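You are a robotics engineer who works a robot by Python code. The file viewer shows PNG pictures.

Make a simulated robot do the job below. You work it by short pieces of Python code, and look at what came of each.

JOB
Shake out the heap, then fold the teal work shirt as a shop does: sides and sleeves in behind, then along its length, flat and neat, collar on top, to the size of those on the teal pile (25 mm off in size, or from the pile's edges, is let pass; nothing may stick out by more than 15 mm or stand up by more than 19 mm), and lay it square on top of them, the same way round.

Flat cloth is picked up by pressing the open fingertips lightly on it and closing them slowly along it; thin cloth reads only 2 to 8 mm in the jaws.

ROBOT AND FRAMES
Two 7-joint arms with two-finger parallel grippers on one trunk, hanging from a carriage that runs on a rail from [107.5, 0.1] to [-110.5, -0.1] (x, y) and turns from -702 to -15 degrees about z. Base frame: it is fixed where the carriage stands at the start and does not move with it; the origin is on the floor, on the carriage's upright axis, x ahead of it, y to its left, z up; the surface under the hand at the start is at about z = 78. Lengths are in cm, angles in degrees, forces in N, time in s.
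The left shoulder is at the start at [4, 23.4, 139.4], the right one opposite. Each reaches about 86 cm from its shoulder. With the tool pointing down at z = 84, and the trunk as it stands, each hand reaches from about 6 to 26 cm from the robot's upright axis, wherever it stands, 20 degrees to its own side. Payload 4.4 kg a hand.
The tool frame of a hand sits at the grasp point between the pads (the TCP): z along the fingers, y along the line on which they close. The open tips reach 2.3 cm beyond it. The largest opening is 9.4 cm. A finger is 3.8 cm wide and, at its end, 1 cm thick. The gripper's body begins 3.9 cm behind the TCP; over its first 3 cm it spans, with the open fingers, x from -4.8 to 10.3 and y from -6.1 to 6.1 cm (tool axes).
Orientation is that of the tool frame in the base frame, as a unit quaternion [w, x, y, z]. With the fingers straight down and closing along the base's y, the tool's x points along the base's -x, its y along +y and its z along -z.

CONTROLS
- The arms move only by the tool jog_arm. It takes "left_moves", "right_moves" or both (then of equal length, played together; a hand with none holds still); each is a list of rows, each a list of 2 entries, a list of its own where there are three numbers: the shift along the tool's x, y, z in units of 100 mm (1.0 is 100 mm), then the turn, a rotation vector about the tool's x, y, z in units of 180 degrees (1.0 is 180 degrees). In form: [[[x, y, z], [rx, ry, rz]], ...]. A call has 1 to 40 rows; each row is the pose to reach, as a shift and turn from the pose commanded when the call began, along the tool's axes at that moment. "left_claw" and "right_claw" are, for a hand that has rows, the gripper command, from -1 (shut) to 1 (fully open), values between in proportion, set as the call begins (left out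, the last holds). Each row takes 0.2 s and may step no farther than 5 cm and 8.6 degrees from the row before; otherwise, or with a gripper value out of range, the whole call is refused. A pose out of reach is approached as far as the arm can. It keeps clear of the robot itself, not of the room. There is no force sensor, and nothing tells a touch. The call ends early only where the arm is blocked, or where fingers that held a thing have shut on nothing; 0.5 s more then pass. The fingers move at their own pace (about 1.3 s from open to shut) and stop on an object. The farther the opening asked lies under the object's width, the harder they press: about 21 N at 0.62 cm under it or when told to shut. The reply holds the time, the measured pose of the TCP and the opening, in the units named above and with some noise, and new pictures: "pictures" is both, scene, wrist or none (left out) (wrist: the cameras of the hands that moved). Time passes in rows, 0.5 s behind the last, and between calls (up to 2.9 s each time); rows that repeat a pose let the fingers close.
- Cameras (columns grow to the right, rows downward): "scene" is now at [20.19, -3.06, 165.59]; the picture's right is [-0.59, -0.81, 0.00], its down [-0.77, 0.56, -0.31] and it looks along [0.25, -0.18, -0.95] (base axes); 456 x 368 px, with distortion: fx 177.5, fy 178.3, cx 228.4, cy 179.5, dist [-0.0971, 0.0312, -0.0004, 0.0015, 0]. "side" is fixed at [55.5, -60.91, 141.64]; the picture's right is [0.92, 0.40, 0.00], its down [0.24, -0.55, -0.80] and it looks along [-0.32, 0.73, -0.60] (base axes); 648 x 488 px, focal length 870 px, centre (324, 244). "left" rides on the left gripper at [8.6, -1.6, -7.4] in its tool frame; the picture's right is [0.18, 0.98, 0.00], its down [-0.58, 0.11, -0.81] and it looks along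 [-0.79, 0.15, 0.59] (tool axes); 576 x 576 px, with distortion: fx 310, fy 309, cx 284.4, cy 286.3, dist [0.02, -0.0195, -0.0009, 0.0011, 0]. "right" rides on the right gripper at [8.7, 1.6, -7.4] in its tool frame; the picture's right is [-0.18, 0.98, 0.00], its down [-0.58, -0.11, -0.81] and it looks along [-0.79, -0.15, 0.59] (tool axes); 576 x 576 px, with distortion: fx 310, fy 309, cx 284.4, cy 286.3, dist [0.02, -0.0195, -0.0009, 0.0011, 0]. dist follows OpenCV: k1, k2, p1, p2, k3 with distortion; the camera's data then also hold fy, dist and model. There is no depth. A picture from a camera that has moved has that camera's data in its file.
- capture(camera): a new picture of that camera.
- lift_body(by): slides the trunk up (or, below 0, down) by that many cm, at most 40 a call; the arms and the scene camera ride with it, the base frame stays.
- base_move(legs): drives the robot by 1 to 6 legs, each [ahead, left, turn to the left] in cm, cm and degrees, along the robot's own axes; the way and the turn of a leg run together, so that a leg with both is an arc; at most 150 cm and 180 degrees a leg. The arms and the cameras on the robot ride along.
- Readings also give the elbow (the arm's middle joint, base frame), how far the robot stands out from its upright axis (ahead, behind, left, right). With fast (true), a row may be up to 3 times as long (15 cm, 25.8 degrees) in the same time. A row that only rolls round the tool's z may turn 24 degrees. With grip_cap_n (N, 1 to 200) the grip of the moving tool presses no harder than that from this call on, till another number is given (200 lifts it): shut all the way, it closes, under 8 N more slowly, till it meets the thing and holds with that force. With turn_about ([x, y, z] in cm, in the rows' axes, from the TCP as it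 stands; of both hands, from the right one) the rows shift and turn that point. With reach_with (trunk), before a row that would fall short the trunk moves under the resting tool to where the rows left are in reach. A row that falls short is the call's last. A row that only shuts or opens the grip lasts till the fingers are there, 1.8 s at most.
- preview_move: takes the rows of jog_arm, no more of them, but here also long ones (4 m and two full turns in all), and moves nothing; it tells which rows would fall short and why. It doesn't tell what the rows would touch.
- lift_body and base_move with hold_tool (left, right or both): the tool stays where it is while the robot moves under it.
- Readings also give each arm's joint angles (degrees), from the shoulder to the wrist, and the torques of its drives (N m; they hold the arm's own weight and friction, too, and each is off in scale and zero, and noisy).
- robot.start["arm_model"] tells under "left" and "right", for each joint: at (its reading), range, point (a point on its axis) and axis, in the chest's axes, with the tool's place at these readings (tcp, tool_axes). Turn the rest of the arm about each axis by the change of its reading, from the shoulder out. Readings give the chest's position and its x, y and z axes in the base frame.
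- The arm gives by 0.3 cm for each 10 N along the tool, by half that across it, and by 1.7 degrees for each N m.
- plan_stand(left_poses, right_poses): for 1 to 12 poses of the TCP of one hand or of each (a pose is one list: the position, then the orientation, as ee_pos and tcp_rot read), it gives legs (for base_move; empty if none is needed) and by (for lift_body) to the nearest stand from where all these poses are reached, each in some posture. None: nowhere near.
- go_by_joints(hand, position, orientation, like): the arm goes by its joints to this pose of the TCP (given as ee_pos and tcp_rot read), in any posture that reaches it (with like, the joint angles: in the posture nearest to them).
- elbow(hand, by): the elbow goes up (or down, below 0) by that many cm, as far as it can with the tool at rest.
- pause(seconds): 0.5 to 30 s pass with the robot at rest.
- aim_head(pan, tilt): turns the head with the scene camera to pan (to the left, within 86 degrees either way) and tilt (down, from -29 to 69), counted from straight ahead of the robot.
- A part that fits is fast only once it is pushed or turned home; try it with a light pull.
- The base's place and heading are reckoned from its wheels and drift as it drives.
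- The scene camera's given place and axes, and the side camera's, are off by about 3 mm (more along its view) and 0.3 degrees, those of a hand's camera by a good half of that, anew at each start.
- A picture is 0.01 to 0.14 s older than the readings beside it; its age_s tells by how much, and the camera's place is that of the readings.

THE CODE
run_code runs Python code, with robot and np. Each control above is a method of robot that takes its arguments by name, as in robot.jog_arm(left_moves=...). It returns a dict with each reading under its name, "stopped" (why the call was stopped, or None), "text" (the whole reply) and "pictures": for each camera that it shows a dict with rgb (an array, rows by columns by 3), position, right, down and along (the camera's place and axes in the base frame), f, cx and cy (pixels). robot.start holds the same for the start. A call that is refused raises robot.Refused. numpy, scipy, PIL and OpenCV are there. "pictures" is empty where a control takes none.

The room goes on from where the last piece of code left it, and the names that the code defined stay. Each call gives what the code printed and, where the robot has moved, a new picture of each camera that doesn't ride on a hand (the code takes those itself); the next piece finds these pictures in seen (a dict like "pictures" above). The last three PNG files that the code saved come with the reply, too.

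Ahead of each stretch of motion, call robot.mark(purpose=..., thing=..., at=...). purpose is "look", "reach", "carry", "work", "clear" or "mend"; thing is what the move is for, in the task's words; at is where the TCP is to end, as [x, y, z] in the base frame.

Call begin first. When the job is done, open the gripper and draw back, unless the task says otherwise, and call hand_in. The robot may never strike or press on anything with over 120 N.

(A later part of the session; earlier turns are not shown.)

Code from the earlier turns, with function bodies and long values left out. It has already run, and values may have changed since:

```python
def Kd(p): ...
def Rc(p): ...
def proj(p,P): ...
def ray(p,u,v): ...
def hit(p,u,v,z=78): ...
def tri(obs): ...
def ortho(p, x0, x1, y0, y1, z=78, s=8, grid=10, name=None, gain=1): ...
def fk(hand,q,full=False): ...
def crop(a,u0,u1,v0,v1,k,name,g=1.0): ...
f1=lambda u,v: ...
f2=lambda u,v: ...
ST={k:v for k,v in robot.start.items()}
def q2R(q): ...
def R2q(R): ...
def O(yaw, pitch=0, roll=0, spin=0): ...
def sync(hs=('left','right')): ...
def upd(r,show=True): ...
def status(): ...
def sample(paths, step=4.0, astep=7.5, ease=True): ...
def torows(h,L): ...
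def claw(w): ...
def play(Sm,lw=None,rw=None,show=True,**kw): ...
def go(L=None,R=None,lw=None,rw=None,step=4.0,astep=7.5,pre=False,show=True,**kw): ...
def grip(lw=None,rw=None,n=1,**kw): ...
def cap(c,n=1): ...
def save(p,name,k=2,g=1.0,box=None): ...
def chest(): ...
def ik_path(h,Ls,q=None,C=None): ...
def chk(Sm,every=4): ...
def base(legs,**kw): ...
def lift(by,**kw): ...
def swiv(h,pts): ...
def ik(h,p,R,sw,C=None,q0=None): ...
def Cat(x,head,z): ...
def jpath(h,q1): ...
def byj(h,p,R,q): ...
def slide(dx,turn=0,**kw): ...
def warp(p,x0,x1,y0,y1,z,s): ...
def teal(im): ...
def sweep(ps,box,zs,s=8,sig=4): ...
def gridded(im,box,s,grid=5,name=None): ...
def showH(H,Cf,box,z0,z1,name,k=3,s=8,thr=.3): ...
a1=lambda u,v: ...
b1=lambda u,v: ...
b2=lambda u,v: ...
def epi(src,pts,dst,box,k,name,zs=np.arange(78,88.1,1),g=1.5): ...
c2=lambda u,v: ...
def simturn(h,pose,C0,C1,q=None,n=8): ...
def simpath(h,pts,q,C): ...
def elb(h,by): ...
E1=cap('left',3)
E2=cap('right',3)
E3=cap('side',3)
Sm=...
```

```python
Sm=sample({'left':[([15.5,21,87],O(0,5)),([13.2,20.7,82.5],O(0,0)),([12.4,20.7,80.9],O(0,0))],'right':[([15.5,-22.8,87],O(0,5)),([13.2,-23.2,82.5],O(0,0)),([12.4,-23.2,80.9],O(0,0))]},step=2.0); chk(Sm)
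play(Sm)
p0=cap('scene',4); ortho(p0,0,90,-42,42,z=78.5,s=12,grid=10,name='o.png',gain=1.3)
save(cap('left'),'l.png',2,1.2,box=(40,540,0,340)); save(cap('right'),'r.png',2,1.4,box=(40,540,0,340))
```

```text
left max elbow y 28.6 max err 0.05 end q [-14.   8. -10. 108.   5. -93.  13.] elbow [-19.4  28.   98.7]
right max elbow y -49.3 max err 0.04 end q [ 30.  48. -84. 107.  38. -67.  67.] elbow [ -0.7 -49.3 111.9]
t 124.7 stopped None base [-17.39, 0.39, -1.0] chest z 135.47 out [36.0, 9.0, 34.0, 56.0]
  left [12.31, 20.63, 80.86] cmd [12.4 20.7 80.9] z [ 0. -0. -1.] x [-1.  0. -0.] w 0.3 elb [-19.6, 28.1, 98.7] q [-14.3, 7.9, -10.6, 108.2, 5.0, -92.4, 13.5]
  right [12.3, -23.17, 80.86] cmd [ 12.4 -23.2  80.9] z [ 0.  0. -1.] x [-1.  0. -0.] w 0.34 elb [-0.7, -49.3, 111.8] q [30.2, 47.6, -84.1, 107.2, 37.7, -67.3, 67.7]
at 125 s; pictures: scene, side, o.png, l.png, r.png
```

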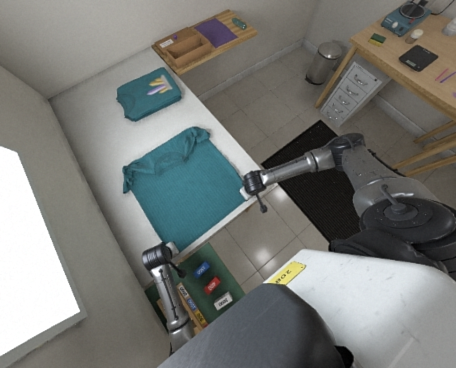

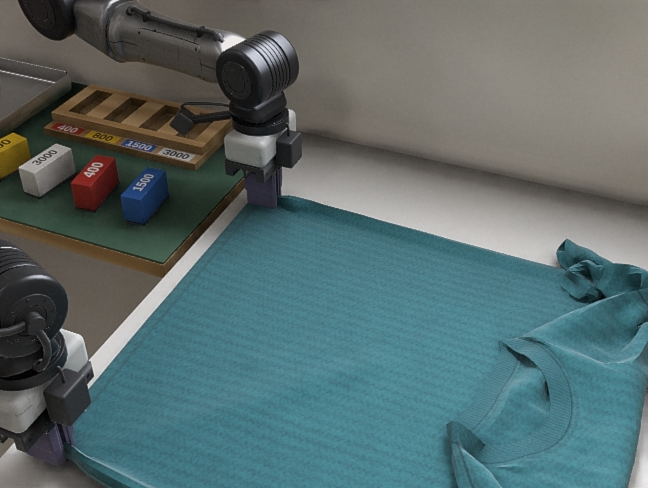

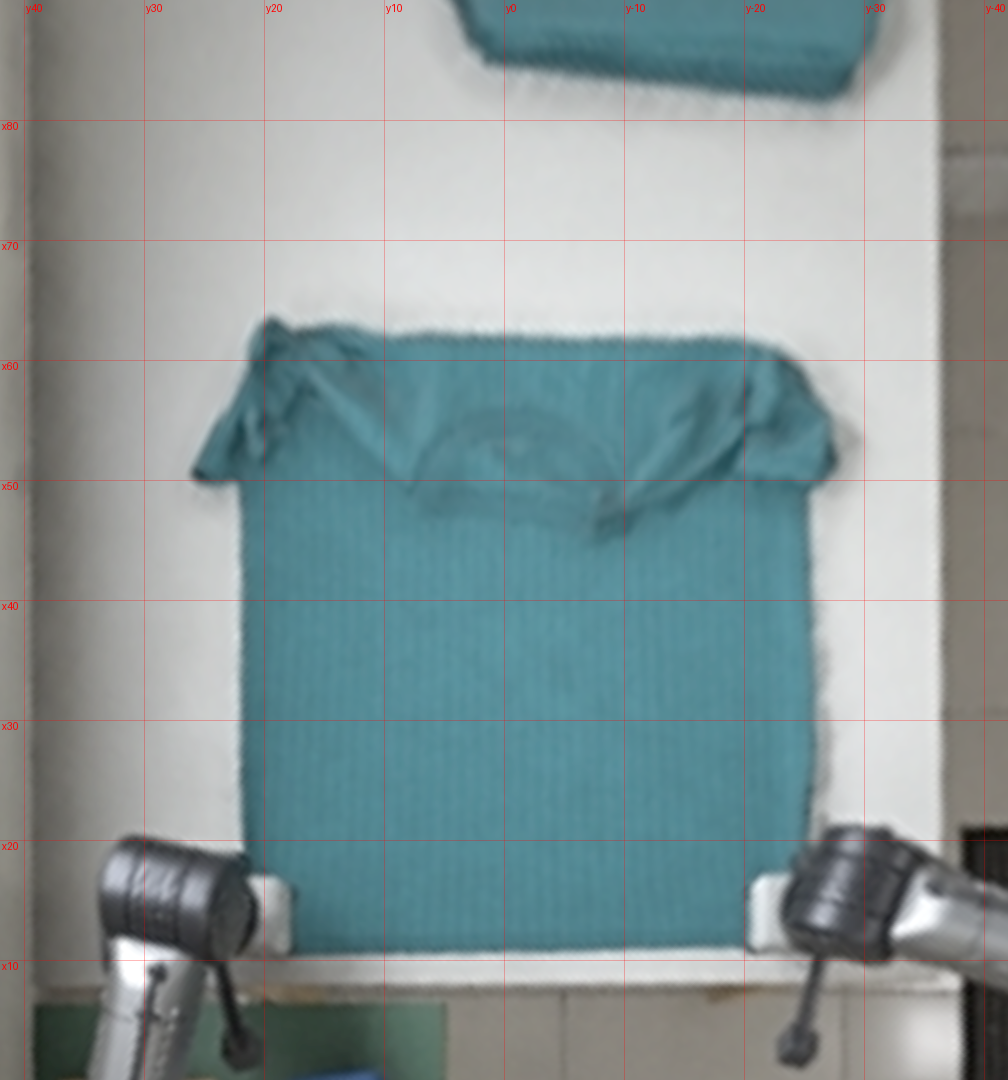

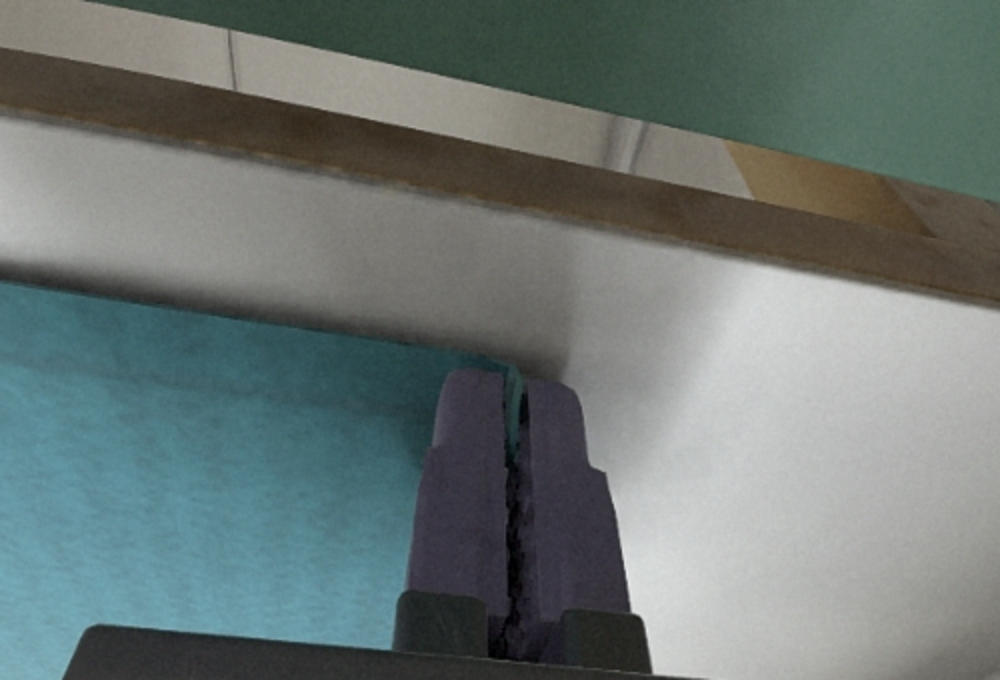

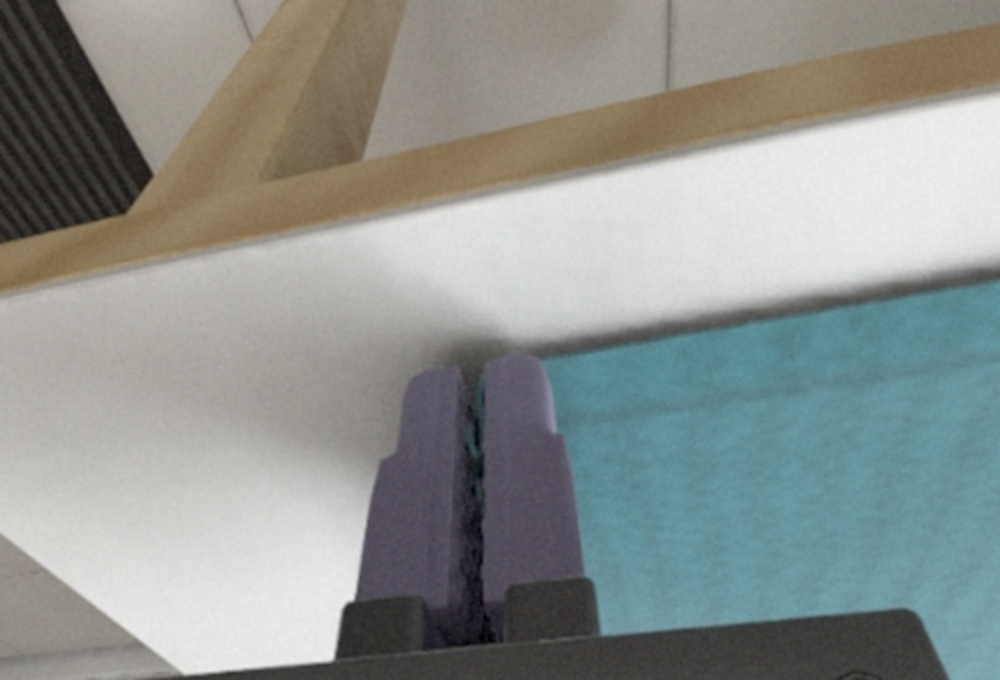

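```python
robot.mark(purpose='clear',thing='hem of the teal work shirt',at=[13,21,92])
grip(lw=3,rw=3,show=False)
go(L=[([12.4,21,84],None),([15,20,88],None)],R=[([12.4,-23.5,84],None),([15,-22,88],None)],step=2.5,show=False)
robot.mark(purpose='reach',thing='collar of the teal work shirt',at=[47,14,91])
lift(6); slide(29)
Sm=sample({'left':[([48,14,91],O(-85,0))],'right':[([46,-16,91],O(85,0))]}); chk(Sm)
F0=cap('scene',4); ortho(F0,0,90,-42,42,z=78.5,s=12,grid=10,name='o.png',gain=1.3)
```

```text
t 132.8 stopped None base [-17.39, 0.39, -1.0] chest z 141.49 out [38.0, 9.0, 33.0, 57.0]
  left [14.9, 19.98, 93.97] cmd [14.9 20.  94. ] z [ 0. -0. -1.] x [-1.  0. -0.] w 3.0 elb [-16.5, 27.3, 104.2] q [-9.5, 6.7, -10.0, 116.5, 5.1, -105.7, 13.5]
  right [14.89, -21.93, 93.99] cmd [ 14.9 -21.9  94. ] z [ 0.  0. -1.] x [-1.  0. -0.] w 3.04 elb [1.4, -50.1, 120.1] q [36.3, 49.0, -81.5, 115.5, 43.9, -76.1, 68.7]
t 135.1 stopped None base [11.24, -0.54, -1.2] chest z 141.49 out [38.0, 9.0, 33.0, 57.0]
  left [43.76, 19.87, 94.02] cmd [43.8 19.9 94. ] z [ 0. -0. -1.] x [-1.  0. -0.] w 3.0 elb [12.4, 27.3, 104.2] q [-9.5, 6.7, -10.0, 116.6, 5.1, -105.8, 13.5]
  right [43.63, -22.07, 94.0] cmd [ 43.6 -22.1  94. ] z [ 0.  0. -1.] x [-1.    0.01 -0.  ] w 3.04 elb [30.0, -50.1, 120.1] q [36.3, 49.1, -81.5, 115.5, 43.9, -76.1, 68.6]
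left max elbow y 34.9 max err 0.02 end q [  8.  21. -38. 104.  21. -96. -43.] elbow [ 22.8  34.9 106.5]
right max elbow y -44.5 max err 0.04 end q [  51.   38. -101.  106.   48.  -69.   -6.] elbow [ 37.9 -44.5 121.1]
at 135 s; pictures: scene, side, o.png
```

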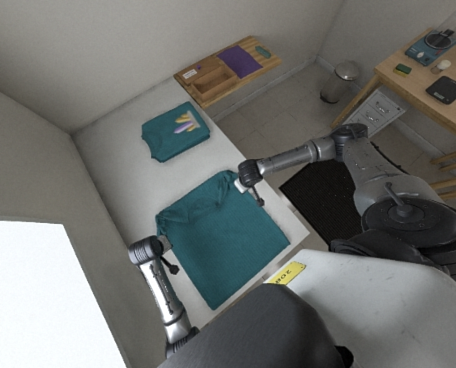

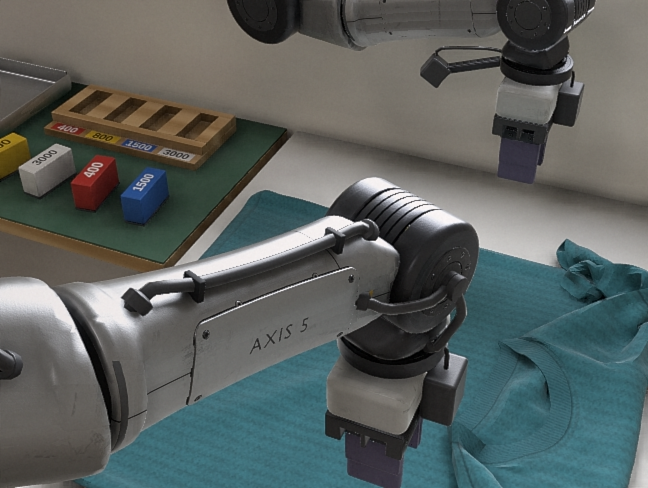

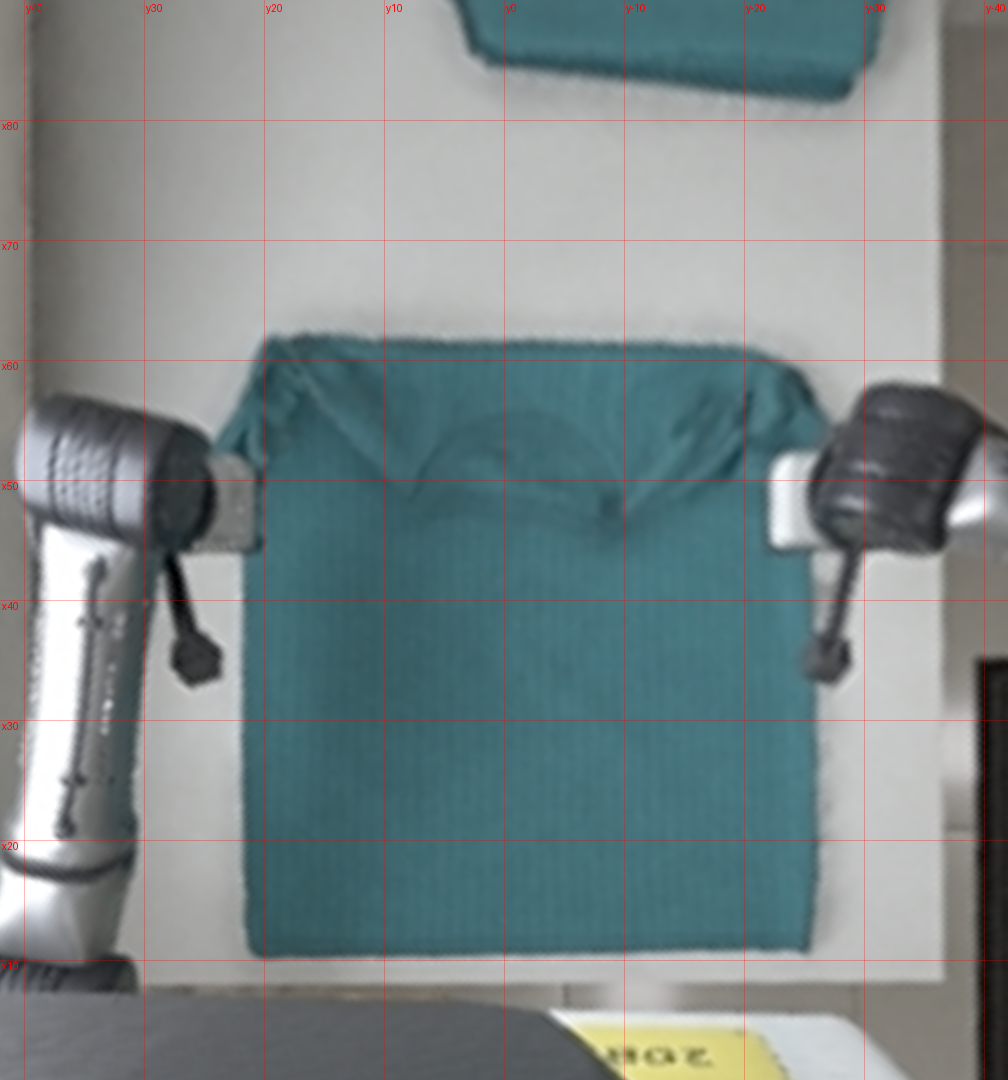

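```python
slide(12.5); lift(-4)
o=ik('left',[48,14,90],O(-85,0),-5); print([np.round(x,1) for x in o]); jpath('left',o[0]); qL=o[0]
q=simpath('left',[([48,14,90],O(-85,0)),([48.5,8,81],O(-90,0)),([62,7.5,93],None),([77,7,81],None)],qL,(23.7,-1.2,137.5))
Sm=sample({'right':[([46,-16,90],O(85,0))]}); chk(Sm)
```

```text
t 136.7 stopped None base [23.24, 0.02, -1.3] chest z 141.49 out [38.0, 9.0, 33.0, 57.0]
  left [56.23, 19.8, 94.04] cmd [56.2 19.8 94. ] z [ 0. -0. -1.] x [-1.    0.01 -0.  ] w 3.0 elb [24.8, 27.2, 104.2] q [-9.4, 6.7, -10.0, 116.6, 5.1, -105.8, 13.5]
  right [56.03, -22.14, 94.02] cmd [ 56.  -22.1  94. ] z [ 0.01  0.   -1.  ] x [-1.    0.01 -0.01] w 3.04 elb [42.3, -50.2, 120.1] q [36.3, 49.1, -81.5, 115.5, 43.9, -76.1, 68.6]
t 137.8 stopped None base [23.29, 0.02, -1.3] chest z 137.52 out [38.0, 9.0, 33.0, 57.0]
  left [56.27, 19.82, 90.11] cmd [56.3 19.8 90.1] z [ 0. -0. -1.] x [-1.    0.01 -0.  ] w 3.0 elb [24.9, 27.2, 100.3] q [-9.4, 6.7, -10.0, 116.6, 5.1, -105.9, 13.5]
  right [56.05, -22.15, 90.05] cmd [ 56.  -22.2  90. ] z [ 0.01  0.   -1.  ] x [-1.    0.01 -0.01] w 3.04 elb [42.4, -50.2, 116.2] q [36.4, 49.1, -81.6, 115.5, 43.9, -76.1, 68.7]
[array([ -22.4,   -2.6,  -14.3,  124.5,   -7.9, -103.2,  -73.1]), array([ 16.4,  21.1, 101.8]), np.float64(0.0), np.float64(-5.0)]
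  tcp [56.3 19.8 90.1] elbow [ 24.9  27.2 100.3]
  tcp [54.5 18.5 89.8] elbow [ 23.2  26.  100.3]
  tcp [52.8 17.3 89.7] elbow [ 21.5  24.8 100.5]
  tcp [51.2 16.1 89.7] elbow [ 19.7  23.6 100.8]
  tcp [49.6 15.  89.8] elbow [ 18.1  22.3 101.3]
  tcp [48. 14. 90.] elbow [ 16.4  21.1 101.8]
left max elbow y 20.9 min elbow z 100.5 err 0.03 min q6 -110 [ 25. -11.  -9.  53.  -5. -80. -75.] [ 46.6  15.6 105.7]
right max elbow y -47.2 max err 0.03 end q [  45.   43. -106.  126.   34.  -77.    9.] elbow [ 46.5 -47.2 116. ]
at 138 s; pictures: scene, side
```

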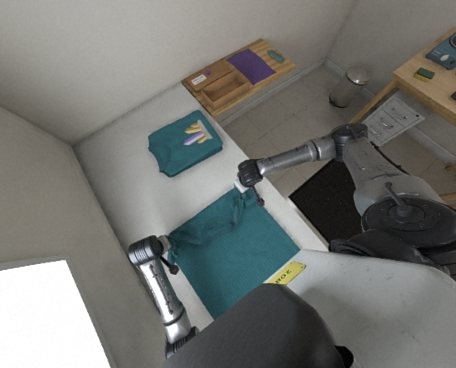

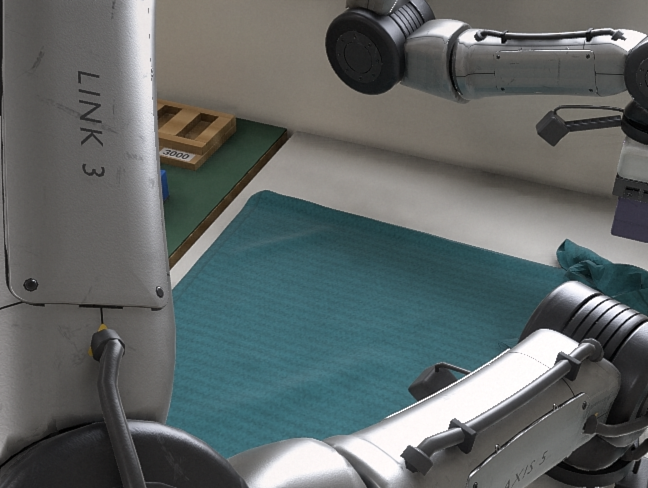

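```python
byj('left',[48,14,90],O(-85,0),qL)
go(R=[([46,-16,90],O(85,0))],rw=4)
G1=cap('left',3); G2=cap('right',3); G3=cap('side',3)
save(G1,'l.png',2.4,1.2,box=(40,540,0,340)); save(G2,'r.png',2.4,1.4,box=(40,540,0,340))
save(G3,'s.png',4,1.3,box=(400,648,220,488))
```

```text
t 140.2 stopped None base [23.29, 0.02, -1.3] chest z 137.55 out [38.0, 14.0, 30.0, 57.0]
  left [48.05, 13.99, 90.02] cmd [48. 14. 90.] z [-0. -0. -1.] x [-0.09  1.    0.  ] w 3.0 elb [16.4, 20.8, 101.9] q [-22.4, -3.1, -14.0, 124.4, -8.3, -103.2, -73.8]
  right [56.02, -22.14, 90.02] cmd [ 56.  -22.2  90. ] z [ 0.  0. -1.] x [-1.    0.01 -0.  ] w 3.04 elb [42.4, -50.2, 116.2] q [36.3, 49.1, -81.6, 115.5, 43.8, -76.0, 68.7]
t 143.2 stopped None base [23.29, 0.02, -1.3] chest z 137.48 out [31.0, 14.0, 30.0, 54.0]
  left [48.07, 13.99, 90.0] cmd [48. 14. 90.] z [-0. -0. -1.] x [-0.09  1.    0.  ] w 3.0 elb [16.4, 20.8, 101.8] q [-22.3, -3.2, -14.0, 124.4, -8.3, -103.3, -73.7]
  right [45.98, -15.98, 89.96] cmd [ 46. -16.  90.] z [ 0.  0. -1.] x [-0.08 -1.   -0.  ] w 4.03 elb [46.2, -47.3, 115.8] q [44.2, 42.9, -105.2, 126.2, 33.9, -77.3, 8.3]
at 143 s; pictures: scene, side, l.png, r.png, s.png
```

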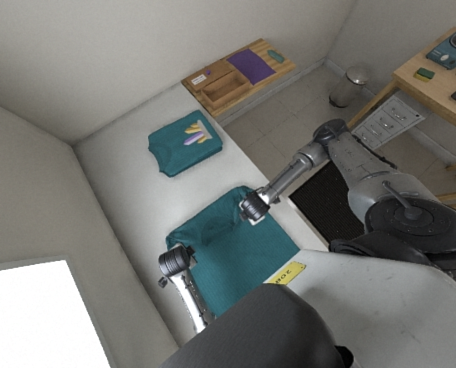

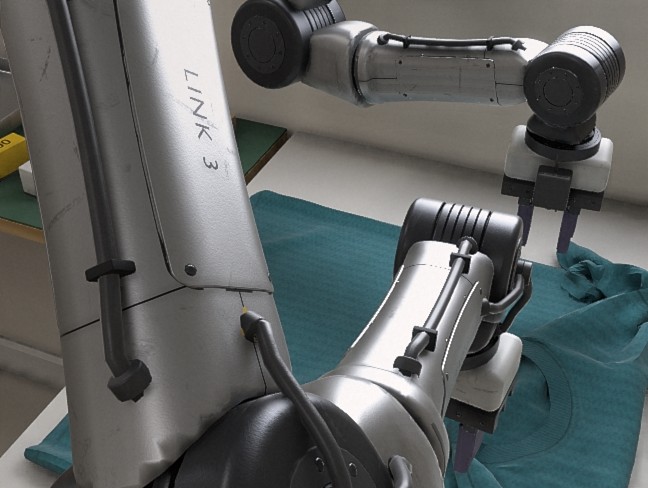

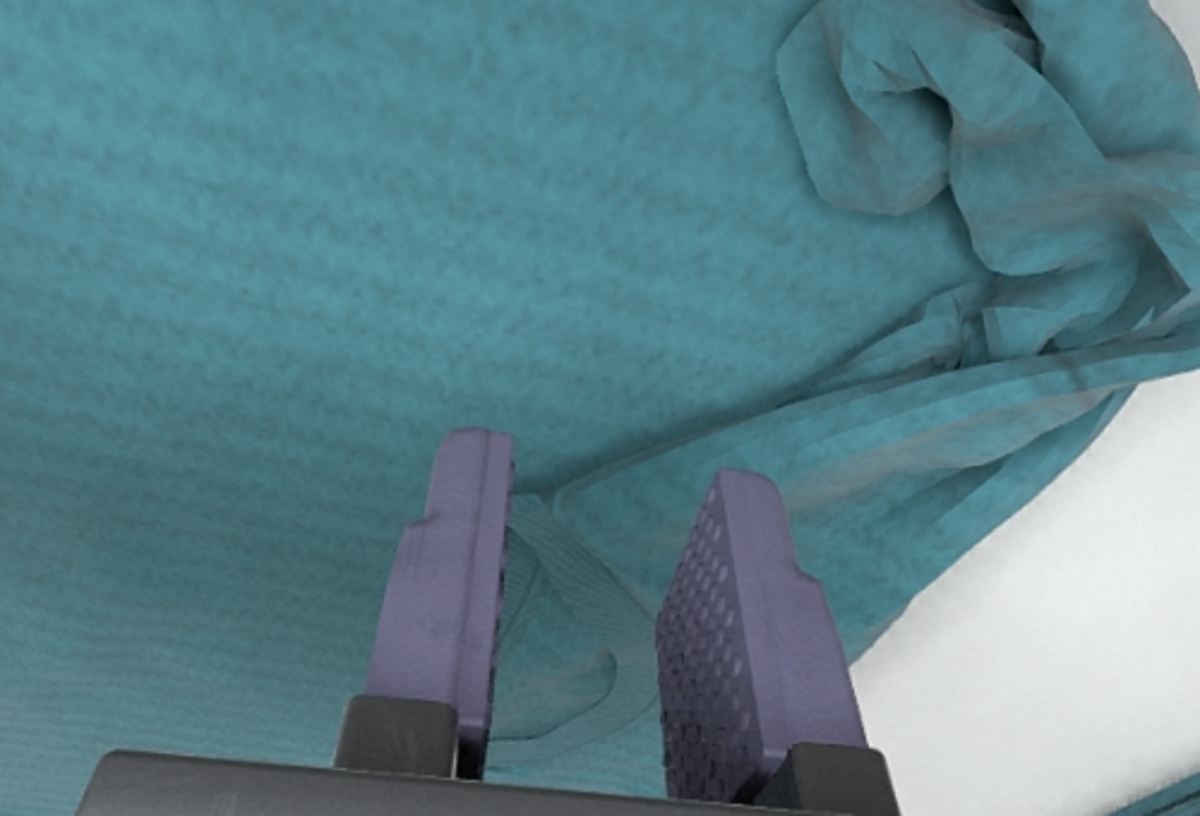

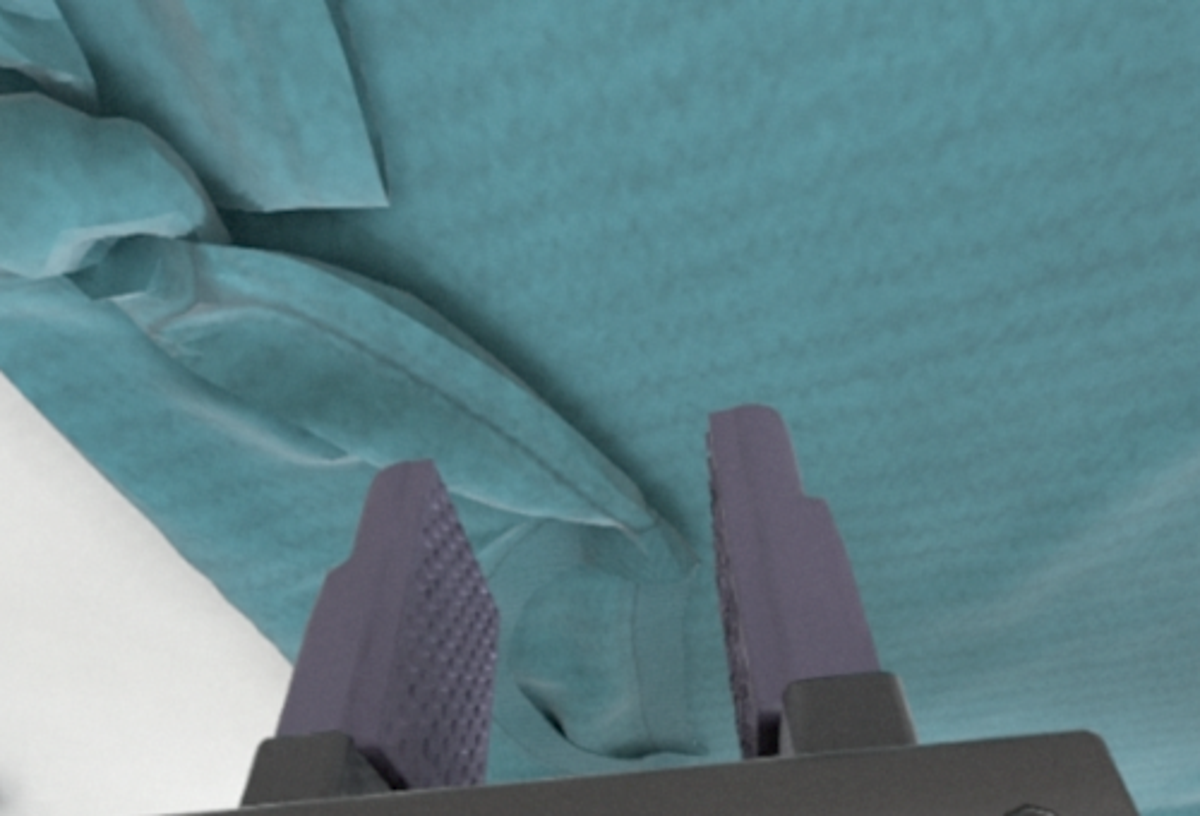

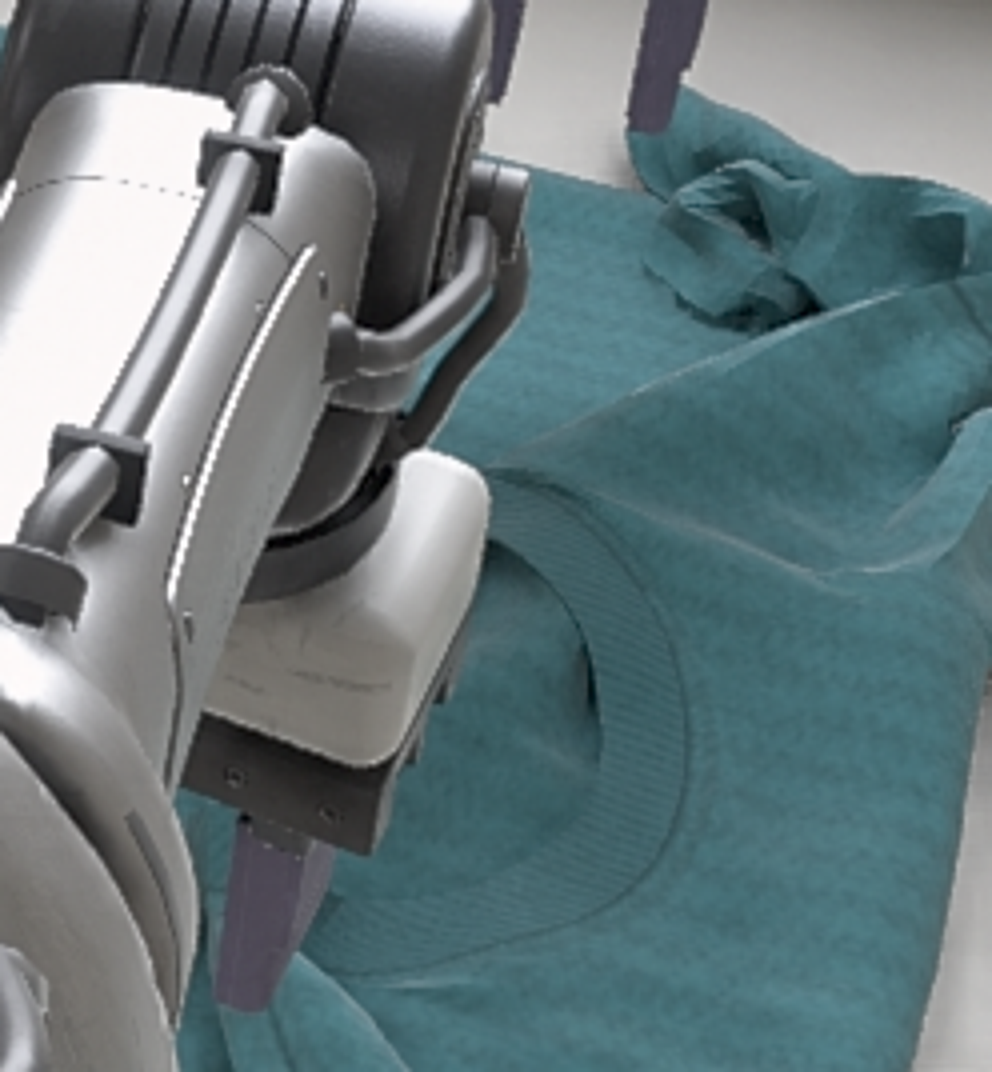

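```python
g1=lambda u,v:(G1,u/2.4+40-.5,v/2.4-.5); g2=lambda u,v:(G2,u/2.4+40-.5,v/2.4-.5); g3=lambda u,v:(G3,u/4+400-.5,v/4+220-.5)
print(tri([g1(556,497),g3(525,468)]))
print(tri([g1(1075,378),g3(965,300)]))
print(tri([g2(520,683),g3(580,650)]))
for z in (79,80):
    print(z,'L',[hit(*g1(u,v),z).round(1)[:2] for u,v in [(545,492),(650,448),(780,405)]])
    print(z,'R',[hit(*g2(u,v),z).round(1)[:2] for u,v in [(697,565),(650,505),(560,420),(470,340),(300,255),(385,205)]])
ortho(G1,40,68,0,28,z=79.3,s=30,grid=2,name='o1.png'); ortho(G2,40,68,-28,0,z=79.6,s=30,grid=2,name='o2.png',gain=1.2)
```

```text
(array([48.81616885,  8.19440396, 79.72023506]), [0.11362202012757903, 0.11362202012760034])
(array([58.41584308, 16.42030236, 82.23670134]), [0.039500788700658894, 0.039500788700652])
(array([52.20561168, -1.1400863 , 80.90150498]), [1.6549130830895176, 1.6549130830895078])
79 L [array([48.5,  7.7]), array([51. , 10.1]), array([54. , 12.3])]
79 R [array([44.9, -6.1]), array([46. , -9.1]), array([ 47.8, -12.7]), array([ 49.3, -15.5]), array([ 52.4, -18.4]), array([ 50. , -18.9])]
80 L [array([48.3,  8.5]), array([50.7, 10.7]), array([53.6, 12.9])]
80 R [array([44.9, -7.1]), array([45.9, -9.9]), array([ 47.6, -13.3]), array([ 49., -16.]), array([ 51.9, -18.8]), array([ 49.6, -19.2])]
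at 143 s; pictures: o1.png, o2.png
```

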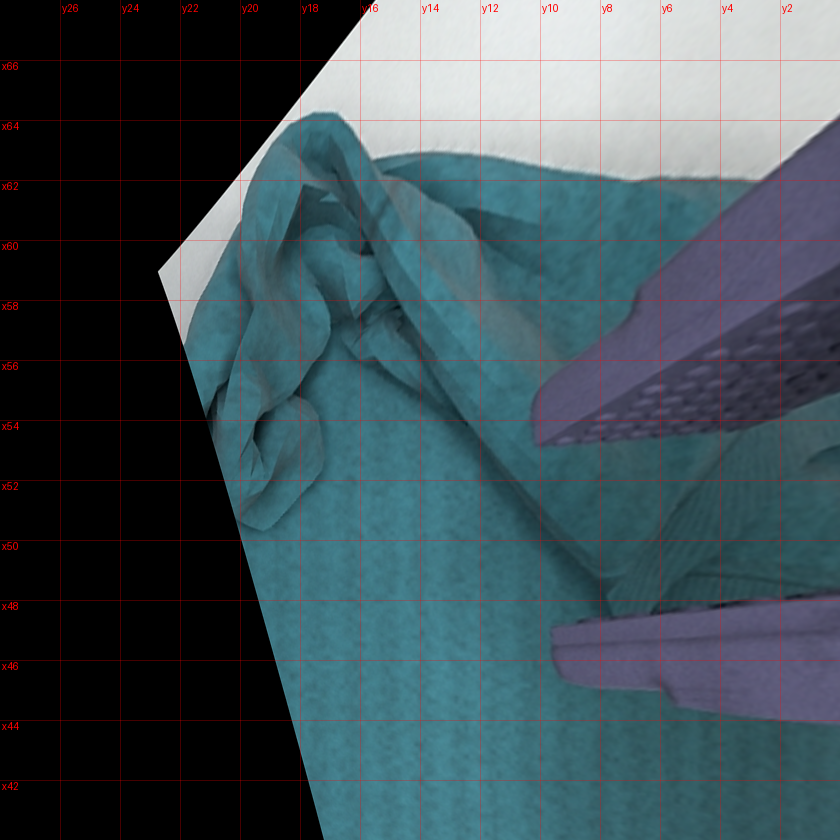

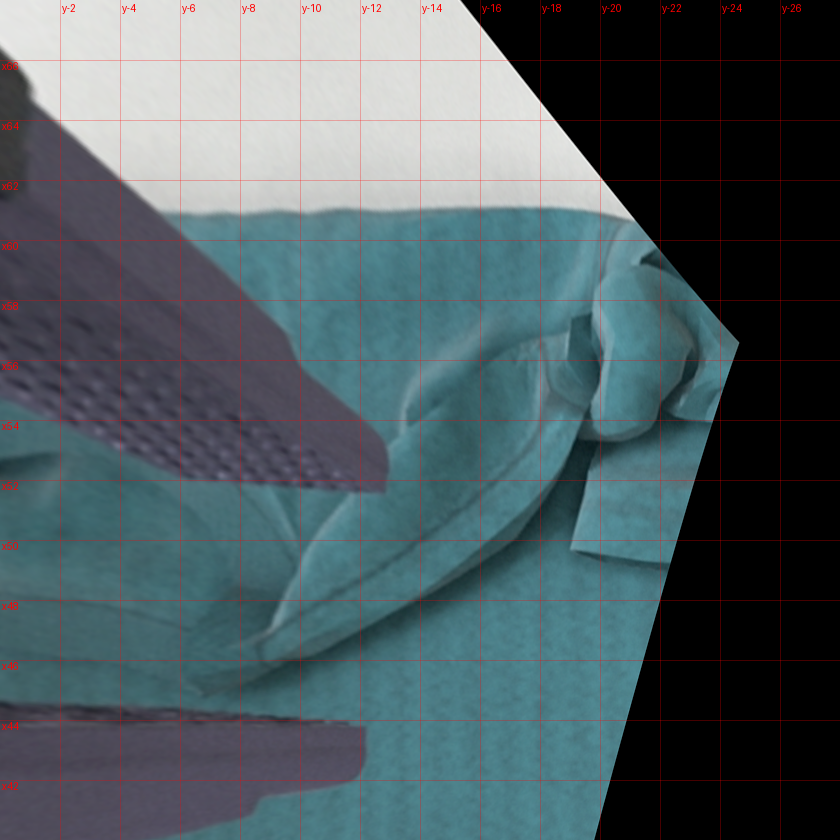

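```python
robot.mark(purpose='reach',thing='shoulders of the teal work shirt, beside the collar',at=[50.7,9.7,81])
Sm=sample({'left':[([50.3,10,85],O(-125,0)),([50.5,9.8,81.0],None)],'right':[([47.2,-11.3,85],O(112,0)),([47.4,-11.1,81.0],None)]},step=2.5); chk(Sm)
play(Sm,lw=4,rw=4)
save(cap('left'),'l0.png',2,1.2,box=(40,540,0,340)); save(cap('right'),'r0.png',2,1.4,box=(40,540,0,340))
```

```text
left max elbow y 25.8 max err 0.03 end q [-13.   6. -27. 104.  -1. -90. -96.] elbow [ 22.1  25.7 100.4]
right max elbow y -40.0 max err 0.04 end q [  44.   30. -113.  107.   34.  -67.  -15.] elbow [ 49.3 -40.  112.3]
t 145.3 stopped None base [23.29, 0.02, -1.3] chest z 137.49 out [34.0, 9.0, 32.0, 47.0]
  left [50.5, 9.75, 81.02] cmd [50.5  9.8 81. ] z [ 0.01  0.   -1.  ] x [0.57 0.82 0.01] w 3.99 elb [22.2, 25.8, 100.4] q [-13.1, 5.9, -27.7, 104.1, -1.2, -89.7, -95.1]
  right [47.3, -11.09, 80.97] cmd [ 47.4 -11.1  81. ] z [-0. -0. -1.] x [ 0.37 -0.93  0.  ] w 4.03 elb [49.4, -40.0, 112.4] q [44.6, 29.4, -113.2, 106.7, 33.6, -66.8, -14.6]
at 145 s; pictures: scene, side, l0.png, r0.png
```

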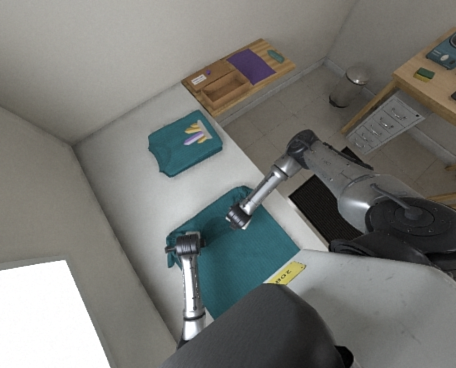

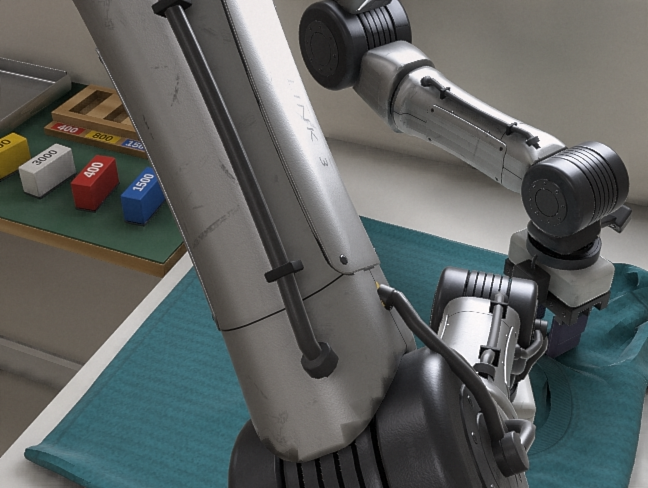

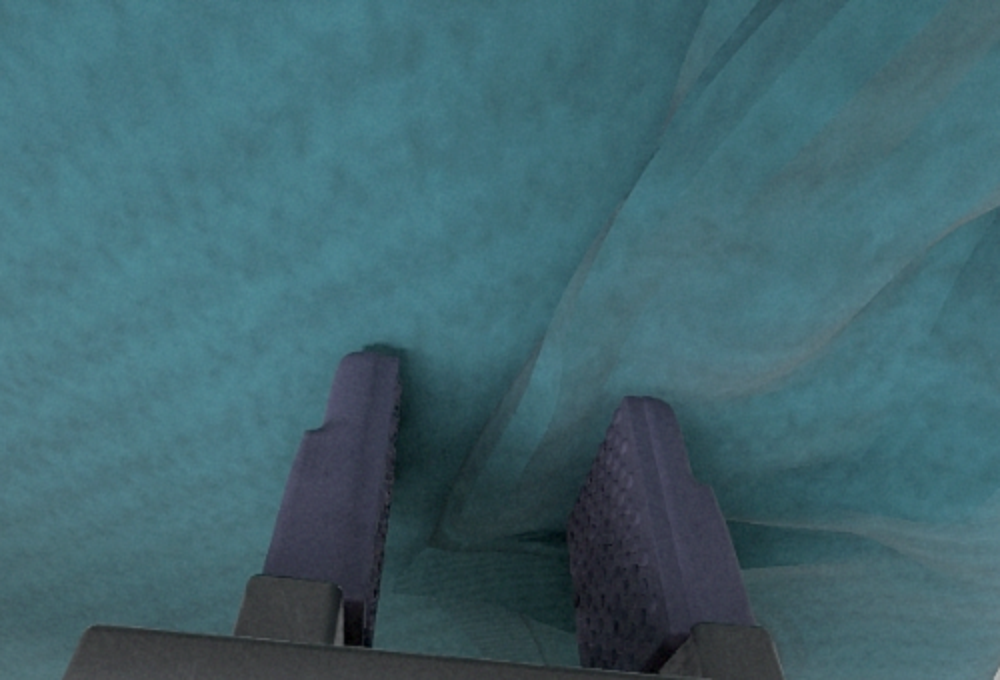

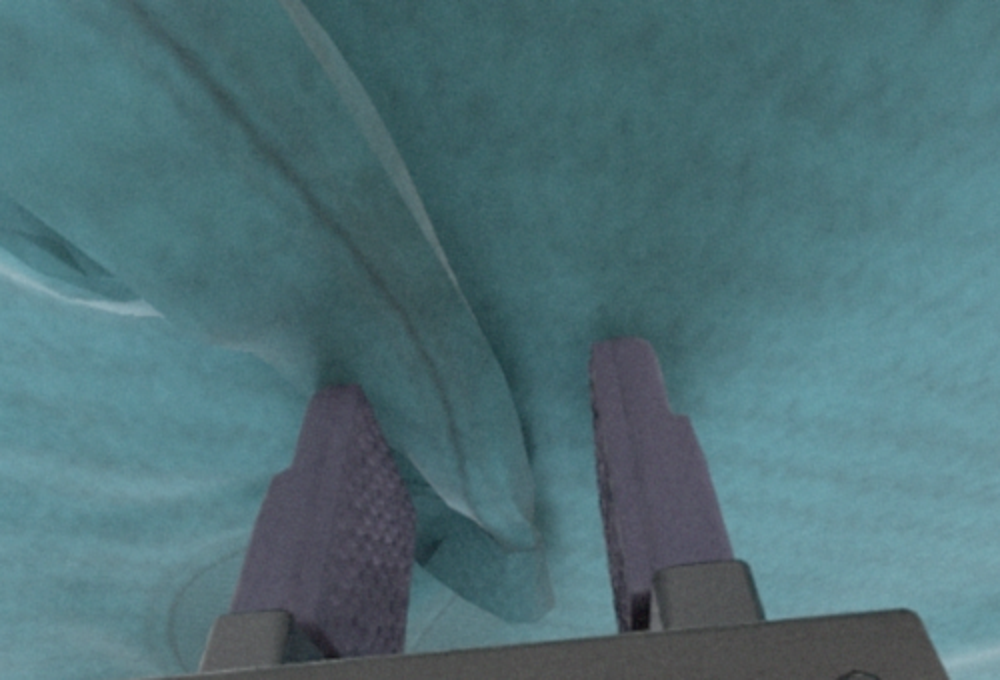

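```python
robot.mark(purpose='work',thing='collar of the teal work shirt: turn it back up',at=[75,9,81])
grip(lw=0,rw=0)
go(L=[([51.5,9.7,85],O(-118,0)),([55,9.5,88.5],O(-105,0))],R=[([48.5,-11.2,85],O(108,0)),([53,-11.6,89],O(100,0))],step=2.5)
save(cap('left'),'l0.png',2,1.2,box=(40,540,0,340)); save(cap('right'),'r0.png',2,1.4,box=(40,540,0,340))
```

```text
t 146.6 stopped None base [23.29, 0.02, -1.3] chest z 137.48 out [34.0, 9.0, 32.0, 47.0]
  left [50.54, 9.77, 81.02] cmd [50.5  9.8 81. ] z [ 0.  0. -1.] x [0.57 0.82 0.  ] w 0.27 elb [22.2, 25.9, 100.4] q [-13.0, 6.0, -27.7, 104.1, -1.0, -89.6, -95.3]
  right [47.32, -11.08, 81.0] cmd [ 47.4 -11.1  81. ] z [ 0. -0. -1.] x [ 0.37 -0.93  0.  ] w 0.27 elb [49.4, -40.0, 112.4] q [44.6, 29.4, -113.2, 106.8, 33.5, -66.9, -14.5]
t 148.3 stopped None base [23.29, 0.02, -1.3] chest z 137.51 out [38.0, 9.0, 30.0, 49.0]
  left [55.01, 9.54, 88.47] cmd [55.   9.5 88.5] z [ 0. -0. -1.] x [0.26 0.97 0.  ] w 0.23 elb [24.8, 21.3, 100.1] q [-9.0, -1.5, -21.0, 111.5, -4.7, -103.4, -84.0]
  right [52.92, -11.59, 89.01] cmd [ 53.  -11.6  89. ] z [-0.  0. -1.] x [ 0.17 -0.99 -0.  ] w 0.27 elb [51.7, -42.3, 116.5] q [51.9, 33.4, -106.1, 114.6, 43.6, -73.6, -8.3]
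at 148 s; pictures: scene, side, l0.png, r0.png
```

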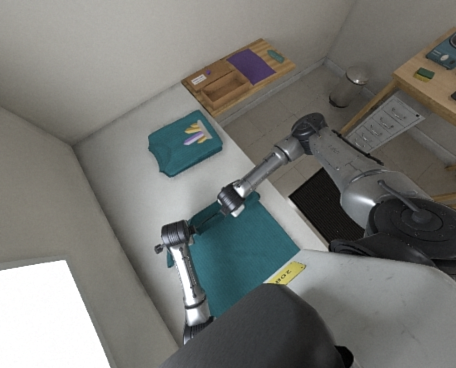

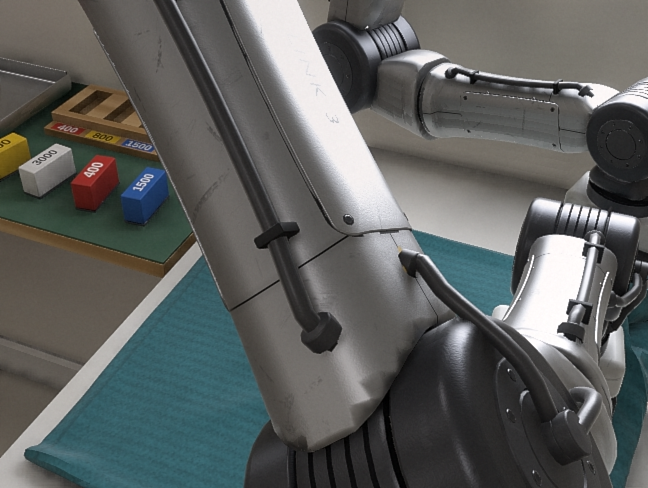

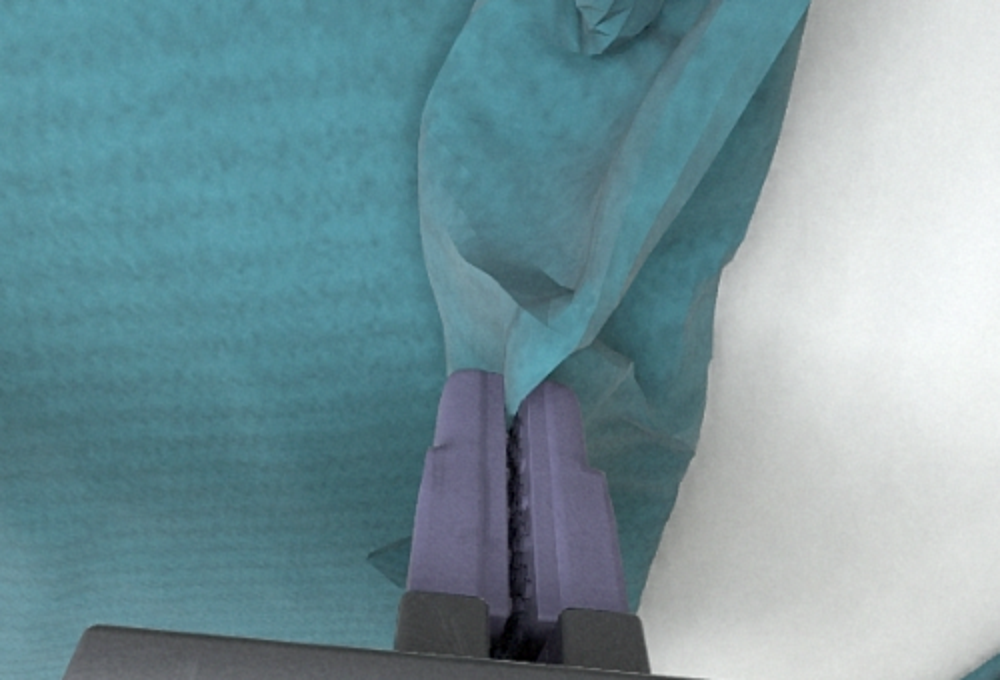

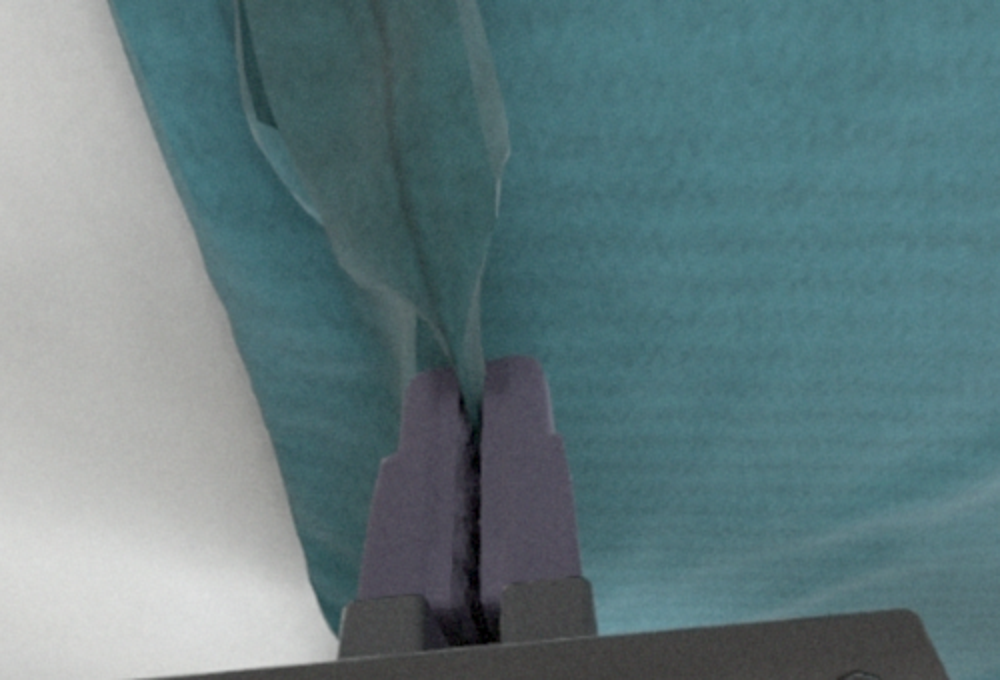

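```python
Sm=sample({'left':[([63,9.3,91],O(-90,0)),([71,9.1,87],O(-75,0)),([74.6,9,81.4],O(-70,0))],'right':[([63,-12,91.5],O(90,0)),([71.5,-12.4,87],O(75,0)),([75.2,-12.5,81.4],O(70,0))]},step=2.5); chk(Sm)
play(Sm)
p0=cap('scene',4); ortho(p0,0,90,-42,42,z=78.5,s=12,grid=10,name='o.png',gain=1.3)
save(cap('left'),'l0.png',2,1.2,box=(40,540,0,340)); save(cap('right'),'r0.png',2,1.4,box=(40,540,0,340))
```

```text
left max elbow y 20.8 max err 0.02 end q [ 20. -11.  -4.  63.  -9. -84. -60.] elbow [ 43.2  15.3 104.2]
right max elbow y -32.1 max err 0.02 end q [ 52.  17. -94.  60.  63. -61. -20.] elbow [ 55.4 -32.1 114.8]
t 151.2 stopped None base [23.29, 0.02, -1.3] chest z 137.51 out [58.0, 9.0, 30.0, 38.0]
  left [74.67, 9.03, 81.58] cmd [74.6  9.  81.4] z [ 0.01 -0.   -1.  ] x [-0.34  0.94 -0.  ] w 0.27 elb [43.2, 16.3, 104.0] q [20.1, -9.7, -7.5, 63.2, -6.5, -84.1, -57.7]
  right [75.22, -12.45, 81.41] cmd [ 75.2 -12.5  81.4] z [-0. -0. -1.] x [-0.34 -0.94  0.  ] w 0.27 elb [55.4, -32.0, 114.7] q [52.0, 16.6, -93.3, 59.9, 62.9, -61.1, -20.1]
at 152 s; pictures: scene, side, o.png, l0.png, r0.png
```

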